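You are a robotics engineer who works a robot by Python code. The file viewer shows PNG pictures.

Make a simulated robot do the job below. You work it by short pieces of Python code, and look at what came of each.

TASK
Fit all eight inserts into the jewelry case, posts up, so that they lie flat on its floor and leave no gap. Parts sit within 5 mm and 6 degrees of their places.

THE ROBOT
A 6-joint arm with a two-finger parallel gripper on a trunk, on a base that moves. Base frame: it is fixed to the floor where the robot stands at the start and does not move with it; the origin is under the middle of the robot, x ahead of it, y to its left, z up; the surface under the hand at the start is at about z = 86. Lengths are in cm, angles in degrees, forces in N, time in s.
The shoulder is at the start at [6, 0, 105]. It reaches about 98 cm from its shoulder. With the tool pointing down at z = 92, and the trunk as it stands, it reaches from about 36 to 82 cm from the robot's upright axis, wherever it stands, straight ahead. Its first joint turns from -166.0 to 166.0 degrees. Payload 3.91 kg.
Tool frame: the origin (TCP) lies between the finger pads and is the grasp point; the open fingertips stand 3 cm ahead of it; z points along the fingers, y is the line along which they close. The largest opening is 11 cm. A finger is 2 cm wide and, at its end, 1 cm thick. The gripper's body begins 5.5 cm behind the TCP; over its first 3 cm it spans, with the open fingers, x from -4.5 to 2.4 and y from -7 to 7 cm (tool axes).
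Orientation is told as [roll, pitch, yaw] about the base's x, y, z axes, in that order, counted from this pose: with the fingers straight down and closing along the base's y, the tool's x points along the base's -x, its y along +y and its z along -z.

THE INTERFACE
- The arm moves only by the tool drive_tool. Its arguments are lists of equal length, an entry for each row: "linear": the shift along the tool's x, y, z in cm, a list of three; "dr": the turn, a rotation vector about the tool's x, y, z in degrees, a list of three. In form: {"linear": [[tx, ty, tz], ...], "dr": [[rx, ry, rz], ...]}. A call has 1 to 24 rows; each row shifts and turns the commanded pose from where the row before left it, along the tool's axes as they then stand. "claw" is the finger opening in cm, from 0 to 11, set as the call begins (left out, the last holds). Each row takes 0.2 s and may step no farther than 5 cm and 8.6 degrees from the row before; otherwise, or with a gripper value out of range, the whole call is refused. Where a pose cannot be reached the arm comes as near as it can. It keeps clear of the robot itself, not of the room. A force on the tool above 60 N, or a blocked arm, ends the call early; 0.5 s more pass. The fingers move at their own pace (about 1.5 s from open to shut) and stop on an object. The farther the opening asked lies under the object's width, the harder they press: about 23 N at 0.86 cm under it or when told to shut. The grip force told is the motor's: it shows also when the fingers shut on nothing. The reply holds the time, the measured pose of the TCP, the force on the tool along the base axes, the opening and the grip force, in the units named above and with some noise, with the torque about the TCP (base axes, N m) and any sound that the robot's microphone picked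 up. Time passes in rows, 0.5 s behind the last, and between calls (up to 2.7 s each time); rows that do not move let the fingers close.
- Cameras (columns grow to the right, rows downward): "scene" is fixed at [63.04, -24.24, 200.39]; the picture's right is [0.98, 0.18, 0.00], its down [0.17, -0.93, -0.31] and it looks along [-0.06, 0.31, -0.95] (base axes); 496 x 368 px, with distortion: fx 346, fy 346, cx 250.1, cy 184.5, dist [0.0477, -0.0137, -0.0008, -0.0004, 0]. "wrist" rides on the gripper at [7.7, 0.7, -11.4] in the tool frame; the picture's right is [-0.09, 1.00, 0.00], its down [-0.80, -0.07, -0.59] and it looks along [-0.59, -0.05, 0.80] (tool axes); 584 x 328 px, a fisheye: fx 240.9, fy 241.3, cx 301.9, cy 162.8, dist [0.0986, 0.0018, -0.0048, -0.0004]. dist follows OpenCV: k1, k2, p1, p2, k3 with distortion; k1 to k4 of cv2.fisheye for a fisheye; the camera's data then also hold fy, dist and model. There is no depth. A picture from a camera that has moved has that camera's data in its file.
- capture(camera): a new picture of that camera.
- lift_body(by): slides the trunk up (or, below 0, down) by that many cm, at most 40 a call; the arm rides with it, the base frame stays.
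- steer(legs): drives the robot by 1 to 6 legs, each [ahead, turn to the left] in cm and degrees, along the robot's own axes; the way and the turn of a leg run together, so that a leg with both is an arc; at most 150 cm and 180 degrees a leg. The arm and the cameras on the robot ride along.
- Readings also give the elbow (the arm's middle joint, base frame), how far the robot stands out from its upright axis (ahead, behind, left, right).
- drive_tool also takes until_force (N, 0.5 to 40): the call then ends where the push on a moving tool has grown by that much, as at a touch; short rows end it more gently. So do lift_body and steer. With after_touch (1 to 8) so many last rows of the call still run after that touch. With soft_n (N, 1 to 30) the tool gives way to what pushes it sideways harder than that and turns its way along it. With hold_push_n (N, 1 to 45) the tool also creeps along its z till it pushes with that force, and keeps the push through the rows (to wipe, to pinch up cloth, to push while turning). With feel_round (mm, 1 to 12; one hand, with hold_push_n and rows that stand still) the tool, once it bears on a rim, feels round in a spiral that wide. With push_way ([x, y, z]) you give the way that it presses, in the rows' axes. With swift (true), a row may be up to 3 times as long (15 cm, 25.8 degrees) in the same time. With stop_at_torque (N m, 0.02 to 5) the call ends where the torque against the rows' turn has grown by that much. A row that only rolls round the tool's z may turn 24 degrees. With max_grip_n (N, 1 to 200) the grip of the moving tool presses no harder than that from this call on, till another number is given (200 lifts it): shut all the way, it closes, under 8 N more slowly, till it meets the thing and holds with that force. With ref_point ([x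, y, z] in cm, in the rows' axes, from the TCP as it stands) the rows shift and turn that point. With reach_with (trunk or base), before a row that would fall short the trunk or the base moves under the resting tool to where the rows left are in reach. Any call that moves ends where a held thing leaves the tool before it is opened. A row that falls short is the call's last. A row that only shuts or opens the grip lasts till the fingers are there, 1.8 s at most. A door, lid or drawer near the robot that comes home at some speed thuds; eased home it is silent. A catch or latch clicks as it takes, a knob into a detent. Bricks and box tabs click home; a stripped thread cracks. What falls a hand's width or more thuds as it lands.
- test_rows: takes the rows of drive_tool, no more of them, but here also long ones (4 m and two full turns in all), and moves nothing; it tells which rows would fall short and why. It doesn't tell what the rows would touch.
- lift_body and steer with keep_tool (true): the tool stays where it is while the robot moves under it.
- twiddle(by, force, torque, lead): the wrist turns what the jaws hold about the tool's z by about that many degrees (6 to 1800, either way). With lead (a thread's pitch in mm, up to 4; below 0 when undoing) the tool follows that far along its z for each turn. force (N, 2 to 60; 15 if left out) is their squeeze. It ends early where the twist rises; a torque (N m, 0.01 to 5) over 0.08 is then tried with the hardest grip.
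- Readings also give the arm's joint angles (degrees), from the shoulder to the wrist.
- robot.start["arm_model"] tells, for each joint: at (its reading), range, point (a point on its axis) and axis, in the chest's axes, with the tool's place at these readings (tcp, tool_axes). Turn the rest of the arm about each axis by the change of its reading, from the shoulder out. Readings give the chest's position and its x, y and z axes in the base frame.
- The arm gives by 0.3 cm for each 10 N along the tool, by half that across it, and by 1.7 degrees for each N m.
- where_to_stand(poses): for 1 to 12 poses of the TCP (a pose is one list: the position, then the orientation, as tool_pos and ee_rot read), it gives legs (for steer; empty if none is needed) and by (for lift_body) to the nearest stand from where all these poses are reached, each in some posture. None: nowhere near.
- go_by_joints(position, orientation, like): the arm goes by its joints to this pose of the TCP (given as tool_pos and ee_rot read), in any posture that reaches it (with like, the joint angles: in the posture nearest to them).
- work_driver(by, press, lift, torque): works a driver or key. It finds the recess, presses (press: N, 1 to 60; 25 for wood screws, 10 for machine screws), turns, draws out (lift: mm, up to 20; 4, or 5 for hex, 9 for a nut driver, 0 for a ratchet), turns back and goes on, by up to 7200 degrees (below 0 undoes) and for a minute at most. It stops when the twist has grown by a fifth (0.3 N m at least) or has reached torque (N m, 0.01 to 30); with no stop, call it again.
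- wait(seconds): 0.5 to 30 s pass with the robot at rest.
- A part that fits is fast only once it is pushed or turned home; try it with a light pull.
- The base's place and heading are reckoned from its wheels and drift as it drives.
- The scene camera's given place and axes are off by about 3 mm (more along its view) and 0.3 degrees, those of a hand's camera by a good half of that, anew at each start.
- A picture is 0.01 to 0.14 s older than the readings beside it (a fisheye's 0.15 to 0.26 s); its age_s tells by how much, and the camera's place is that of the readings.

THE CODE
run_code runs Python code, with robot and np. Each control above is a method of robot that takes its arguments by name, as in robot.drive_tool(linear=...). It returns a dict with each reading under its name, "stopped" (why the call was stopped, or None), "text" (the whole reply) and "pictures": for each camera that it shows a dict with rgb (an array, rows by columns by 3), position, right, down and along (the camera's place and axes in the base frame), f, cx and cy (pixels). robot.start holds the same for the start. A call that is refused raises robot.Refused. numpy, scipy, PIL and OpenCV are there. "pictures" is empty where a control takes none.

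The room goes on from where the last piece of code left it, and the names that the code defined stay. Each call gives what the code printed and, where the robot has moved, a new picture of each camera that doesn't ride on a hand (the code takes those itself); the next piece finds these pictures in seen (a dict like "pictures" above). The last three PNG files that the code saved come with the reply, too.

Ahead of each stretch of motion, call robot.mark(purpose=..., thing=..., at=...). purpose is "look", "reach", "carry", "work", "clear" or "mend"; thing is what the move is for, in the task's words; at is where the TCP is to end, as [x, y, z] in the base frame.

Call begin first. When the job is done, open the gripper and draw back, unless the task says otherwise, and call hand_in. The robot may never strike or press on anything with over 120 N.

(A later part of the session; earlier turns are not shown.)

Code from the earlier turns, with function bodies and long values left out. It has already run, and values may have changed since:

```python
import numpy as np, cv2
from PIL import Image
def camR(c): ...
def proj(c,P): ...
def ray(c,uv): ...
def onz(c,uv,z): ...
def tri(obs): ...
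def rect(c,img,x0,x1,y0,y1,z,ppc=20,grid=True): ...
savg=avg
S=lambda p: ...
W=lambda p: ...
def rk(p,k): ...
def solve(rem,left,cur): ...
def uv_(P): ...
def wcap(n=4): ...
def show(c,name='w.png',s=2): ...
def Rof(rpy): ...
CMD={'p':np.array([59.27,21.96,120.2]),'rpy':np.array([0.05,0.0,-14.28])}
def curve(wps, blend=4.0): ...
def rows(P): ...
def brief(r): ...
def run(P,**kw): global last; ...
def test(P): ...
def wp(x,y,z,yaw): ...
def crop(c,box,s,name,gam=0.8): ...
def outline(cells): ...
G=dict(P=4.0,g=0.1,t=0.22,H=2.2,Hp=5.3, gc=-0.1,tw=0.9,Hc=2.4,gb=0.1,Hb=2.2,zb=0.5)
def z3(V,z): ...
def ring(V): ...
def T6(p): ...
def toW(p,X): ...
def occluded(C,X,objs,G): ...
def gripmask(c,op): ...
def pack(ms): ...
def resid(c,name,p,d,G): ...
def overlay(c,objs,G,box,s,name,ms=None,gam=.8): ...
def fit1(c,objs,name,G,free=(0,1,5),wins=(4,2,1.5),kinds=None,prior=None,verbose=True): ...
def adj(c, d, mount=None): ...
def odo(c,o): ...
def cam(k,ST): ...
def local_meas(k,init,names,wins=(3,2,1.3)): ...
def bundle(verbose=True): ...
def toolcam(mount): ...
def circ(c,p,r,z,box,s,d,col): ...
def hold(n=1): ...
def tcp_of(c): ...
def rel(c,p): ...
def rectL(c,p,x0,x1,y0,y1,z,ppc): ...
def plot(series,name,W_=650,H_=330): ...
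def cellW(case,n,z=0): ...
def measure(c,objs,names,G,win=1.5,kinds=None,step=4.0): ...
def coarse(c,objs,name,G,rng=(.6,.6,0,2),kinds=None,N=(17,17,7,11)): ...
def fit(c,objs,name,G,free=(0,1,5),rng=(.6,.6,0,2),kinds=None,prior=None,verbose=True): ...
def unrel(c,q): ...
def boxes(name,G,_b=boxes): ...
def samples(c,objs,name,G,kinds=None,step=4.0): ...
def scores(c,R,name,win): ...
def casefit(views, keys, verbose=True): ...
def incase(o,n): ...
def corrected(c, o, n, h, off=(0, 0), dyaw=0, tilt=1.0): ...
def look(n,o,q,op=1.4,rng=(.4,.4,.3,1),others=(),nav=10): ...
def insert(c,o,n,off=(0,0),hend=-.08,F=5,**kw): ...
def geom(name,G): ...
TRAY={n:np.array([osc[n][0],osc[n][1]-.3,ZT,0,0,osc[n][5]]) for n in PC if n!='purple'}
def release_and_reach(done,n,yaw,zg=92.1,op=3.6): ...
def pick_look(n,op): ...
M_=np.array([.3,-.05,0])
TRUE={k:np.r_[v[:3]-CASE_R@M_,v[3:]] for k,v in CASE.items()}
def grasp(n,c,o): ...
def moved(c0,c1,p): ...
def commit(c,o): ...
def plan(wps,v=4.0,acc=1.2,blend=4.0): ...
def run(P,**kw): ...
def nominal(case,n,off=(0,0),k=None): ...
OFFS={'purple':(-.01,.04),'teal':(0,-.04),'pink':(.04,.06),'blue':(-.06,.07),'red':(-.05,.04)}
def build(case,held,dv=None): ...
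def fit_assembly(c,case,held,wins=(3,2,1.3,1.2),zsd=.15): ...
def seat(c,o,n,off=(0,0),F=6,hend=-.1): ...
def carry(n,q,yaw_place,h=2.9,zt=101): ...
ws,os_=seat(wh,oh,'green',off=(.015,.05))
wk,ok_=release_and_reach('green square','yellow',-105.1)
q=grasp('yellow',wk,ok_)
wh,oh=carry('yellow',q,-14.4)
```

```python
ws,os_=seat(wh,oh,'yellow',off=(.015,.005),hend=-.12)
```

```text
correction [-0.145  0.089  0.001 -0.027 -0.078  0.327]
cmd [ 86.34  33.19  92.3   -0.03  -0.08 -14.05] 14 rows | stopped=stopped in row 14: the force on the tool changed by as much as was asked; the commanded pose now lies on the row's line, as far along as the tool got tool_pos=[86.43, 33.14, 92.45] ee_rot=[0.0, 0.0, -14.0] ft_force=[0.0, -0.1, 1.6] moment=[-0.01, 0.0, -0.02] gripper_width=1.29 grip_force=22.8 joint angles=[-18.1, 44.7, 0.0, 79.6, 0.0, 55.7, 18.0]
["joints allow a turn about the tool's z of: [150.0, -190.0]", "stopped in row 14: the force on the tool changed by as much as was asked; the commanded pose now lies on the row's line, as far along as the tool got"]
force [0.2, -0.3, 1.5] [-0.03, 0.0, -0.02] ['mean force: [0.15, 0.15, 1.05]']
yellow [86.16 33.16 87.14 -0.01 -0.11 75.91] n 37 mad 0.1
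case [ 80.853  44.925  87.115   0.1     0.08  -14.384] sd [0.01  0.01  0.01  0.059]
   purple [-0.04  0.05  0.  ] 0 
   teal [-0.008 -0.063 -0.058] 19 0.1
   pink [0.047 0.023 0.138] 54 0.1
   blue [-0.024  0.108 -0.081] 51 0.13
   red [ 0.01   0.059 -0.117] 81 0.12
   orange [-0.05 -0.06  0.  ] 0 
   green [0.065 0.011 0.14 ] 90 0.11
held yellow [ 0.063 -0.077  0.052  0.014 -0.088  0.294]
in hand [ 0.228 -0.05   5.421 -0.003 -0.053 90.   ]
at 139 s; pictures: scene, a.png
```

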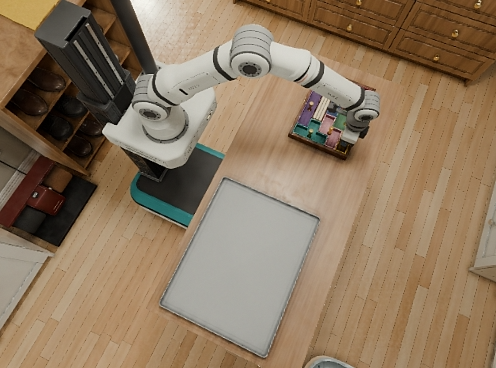

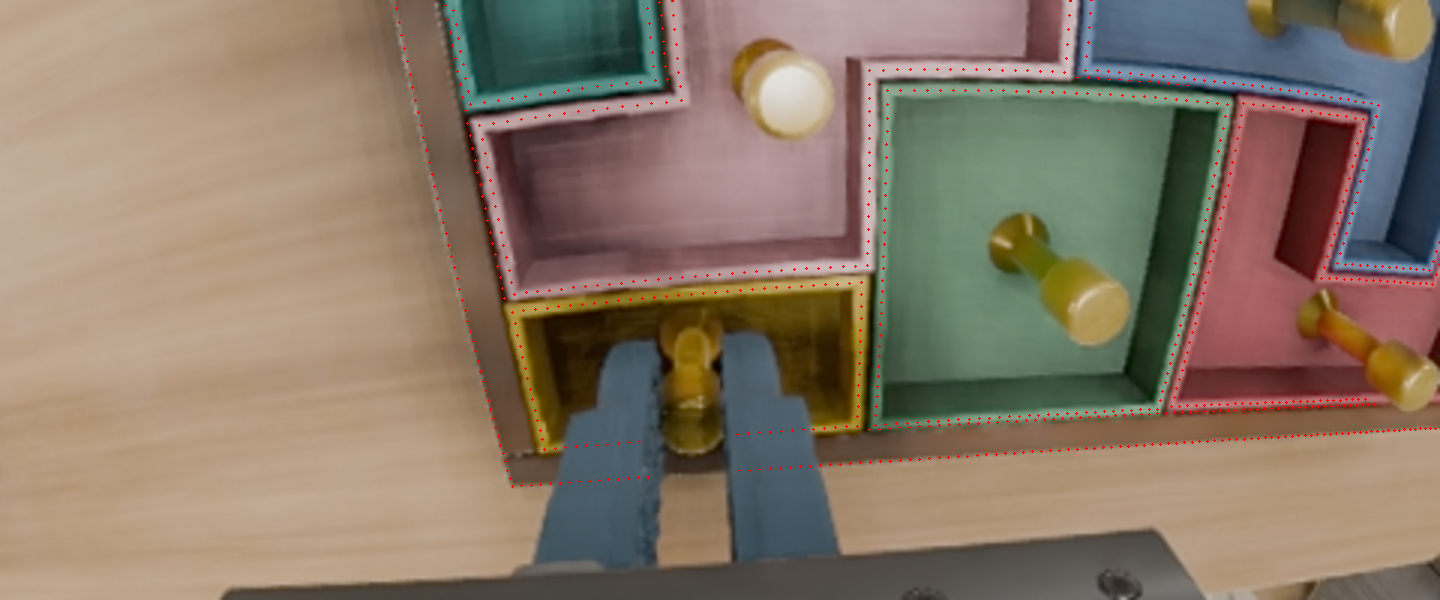

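```python
OFFS['yellow']=(.04,-.05)
x,y=CMD['p'][:2]
robot.mark(purpose='clear',thing='yellow insert and jewelry case',at=[64.,26.,114.])
run(hold(1),claw=3.6)
run(plan([wp(x,y,102,-14.2),wp(64,26,114,-14.2)],blend=[4.5],v=4.0,acc=1.0))
robot.wait(seconds=.5)
wf=wcap(12);wf['mask']=gripmask(wf,3.6)
c0=TRUE['case'].copy();c0[:3]+=tcp_of(wf)[1]@M_
c0,_=fit(wf,build(c0,{}),'case',G,free=(0,1,2,5),rng=(.6,.6,.4,.6),kinds=['rimout','foot'])
of,ms=fit_assembly(wf,c0,{},zsd=.3)
for n in OFFS:
    p,m=fit(wf,of,n,G,free=(0,1,2,5),rng=None,kinds=['bar'],verbose=False);print(n,incase({**of,n:p},n)[[0,1,2,5]],len(m))
u=proj(wf,of['case'][:3]).astype(int);crop(wf,(u[0]-105,max(0,u[1]-85),u[0]+105,u[1]+85),6,'a.png',.7)
xs,ys,I=rectL(wf,of['case'],-13,13,-17,17,G['Hc'],30);Image.fromarray(np.clip(255*(np.clip(I,0,255)/255)**.7,0,255).astype(np.uint8)).save('b.png')
s2=np.mean([robot.capture(camera='scene')['pictures']['scene']['rgb'].astype(float) for i in range(8)],0)
Image.fromarray(np.hstack([savg[55:170,275:390],s2[55:170,275:390]]).astype(np.uint8)).resize((1380,690),Image.LANCZOS).save('c.png')
```

```text
cmd [ 86.34  33.19  92.35  -0.03  -0.08 -14.05] 1 rows | stopped=None tool_pos=[86.45, 33.13, 92.41] ee_rot=[0.0, 0.1, -14.0] ft_force=[0.3, 0.1, 0.3] moment=[0.01, 0.0, -0.01] gripper_width=3.53 grip_force=0.1 joint angles=[-18.1, 44.7, 0.0, 79.6, 0.0, 55.7, 18.0]
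['mean force: [0.45, 0.25, 0.26]', "joints allow a turn about the tool's z of: [150.0, -190.0]"]
cmd [ 64.   26.  114.    0.    0.  -14.2] 13 rows | stopped=None tool_pos=[64.08, 25.89, 114.28] ee_rot=[0.0, 0.0, -14.0] ft_force=[-0.9, 0.8, -0.6] moment=[-0.01, -0.03, -0.04] gripper_width=3.53 grip_force=0.0 joint angles=[-10.1, 2.2, 0.0, 109.4, 0.0, 68.4, 10.0]
["joints allow a turn about the tool's z of: [160.0, -180.0]"]
case [ 80.79  44.94  87.15   0.1    0.08 -14.34] n 86 mad 0.13
case [ 80.922  44.996  87.05    0.1     0.08  -14.302] sd [0.024 0.023 0.038 0.083]
   purple [-0.037  0.059  0.093] 43 0.2
   teal [ 0.002 -0.04  -0.092] 33 0.19
   pink [0.051 0.044 0.028] 20 0.19
   blue [-0.02   0.093 -0.028] 24 0.2
   red [ 0.006  0.036 -0.047] 24 0.2
   orange [-0.049 -0.04  -0.03 ] 22 0.2
   green [0.061 0.006 0.005] 21 0.18
   yellow [ 0.037 -0.058  0.008] 3 0.41
purple too few 4
purple [ 0.041  0.203 -0.281  0.184] 4
teal [ 0.064 -0.046 -0.016 -0.14 ] 9
pink [-0.131 -0.063  0.395  0.032] 10
blue [-0.033  0.066  0.098 -0.09 ] 16
red [-0.186 -0.296  0.288 -1.103] 24
orange [-0.237 -0.366  0.505  0.239] 9
green [-1.326 -1.021  2.406 -0.281] 9
yellow too few 4
yellow [ 0.037 -0.058 -0.     0.008] 4
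at 143 s; pictures: scene, a.png, b.png, c.png
```

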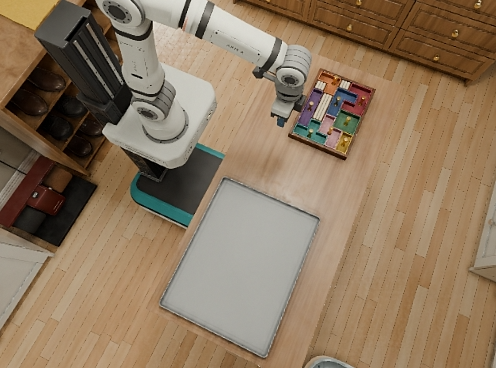

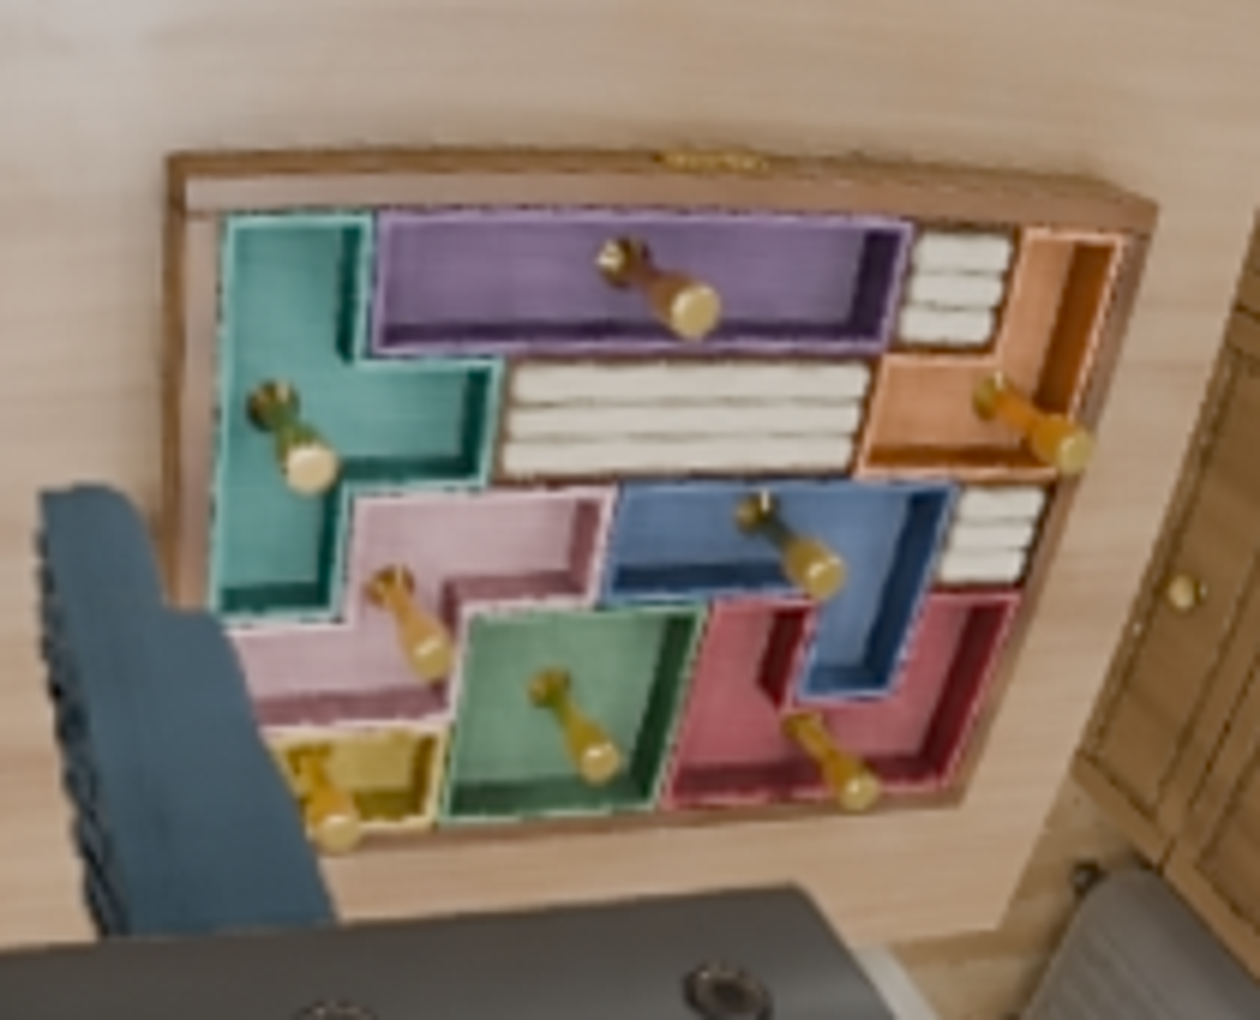

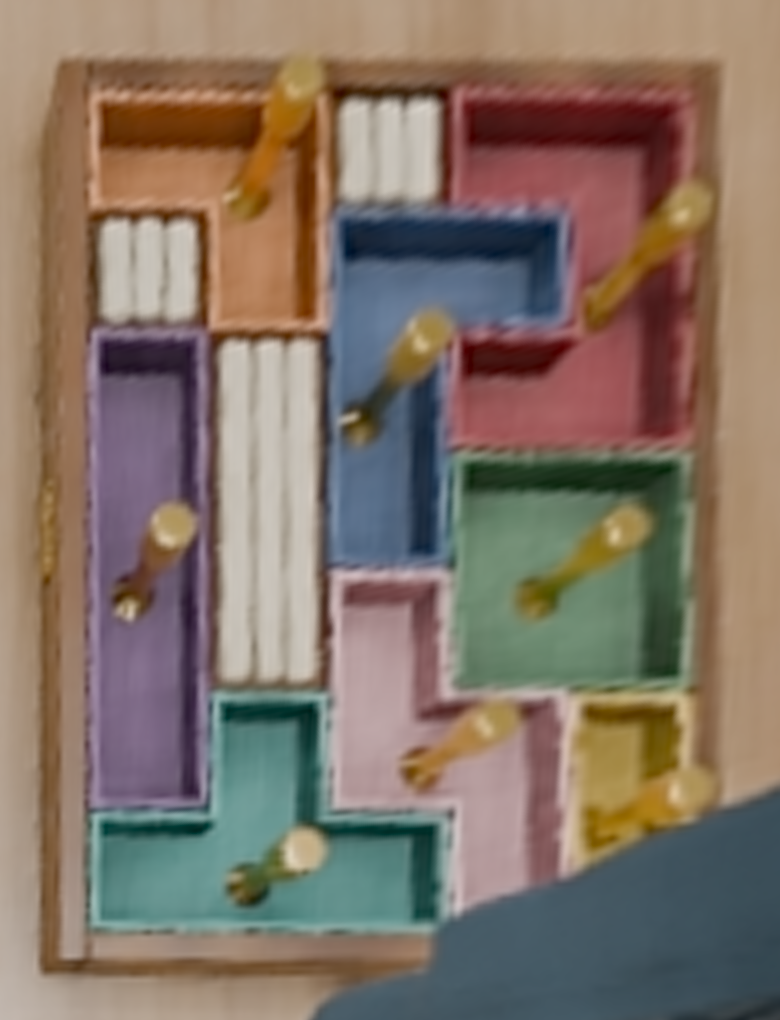

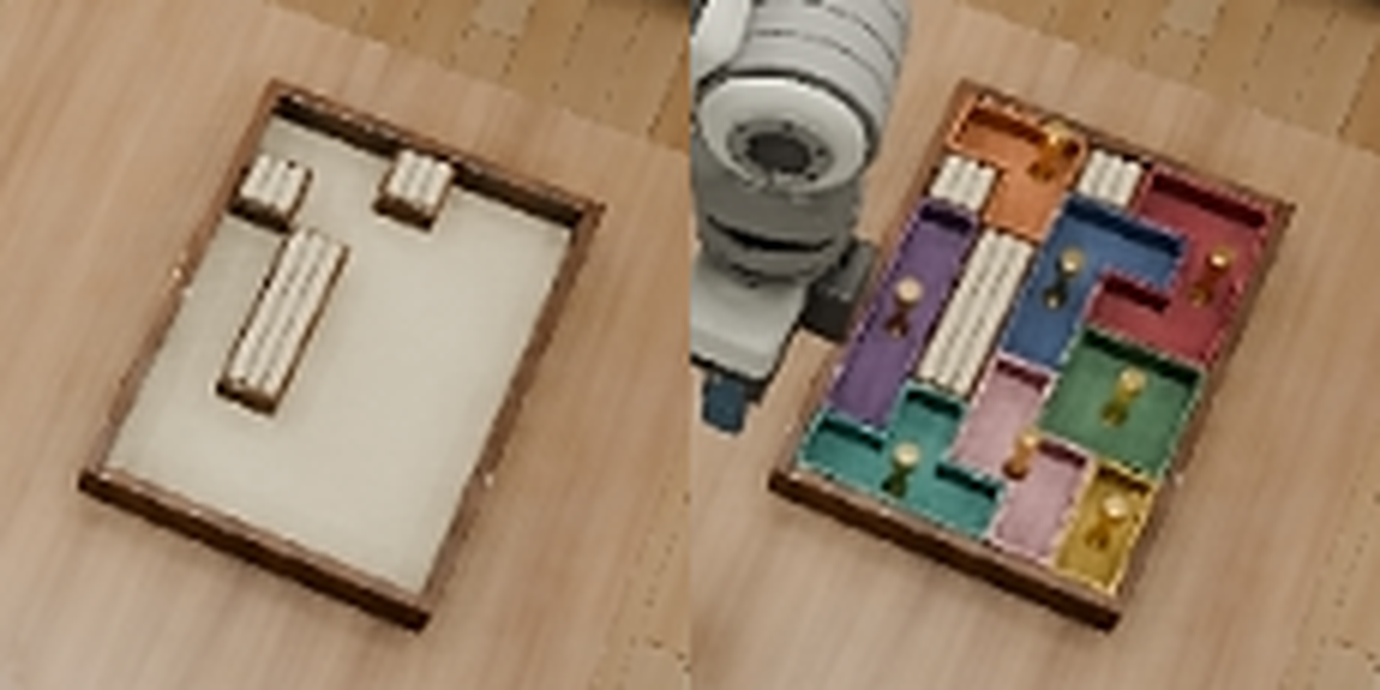

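Request:
hand_in()

```text
Handed in.
```

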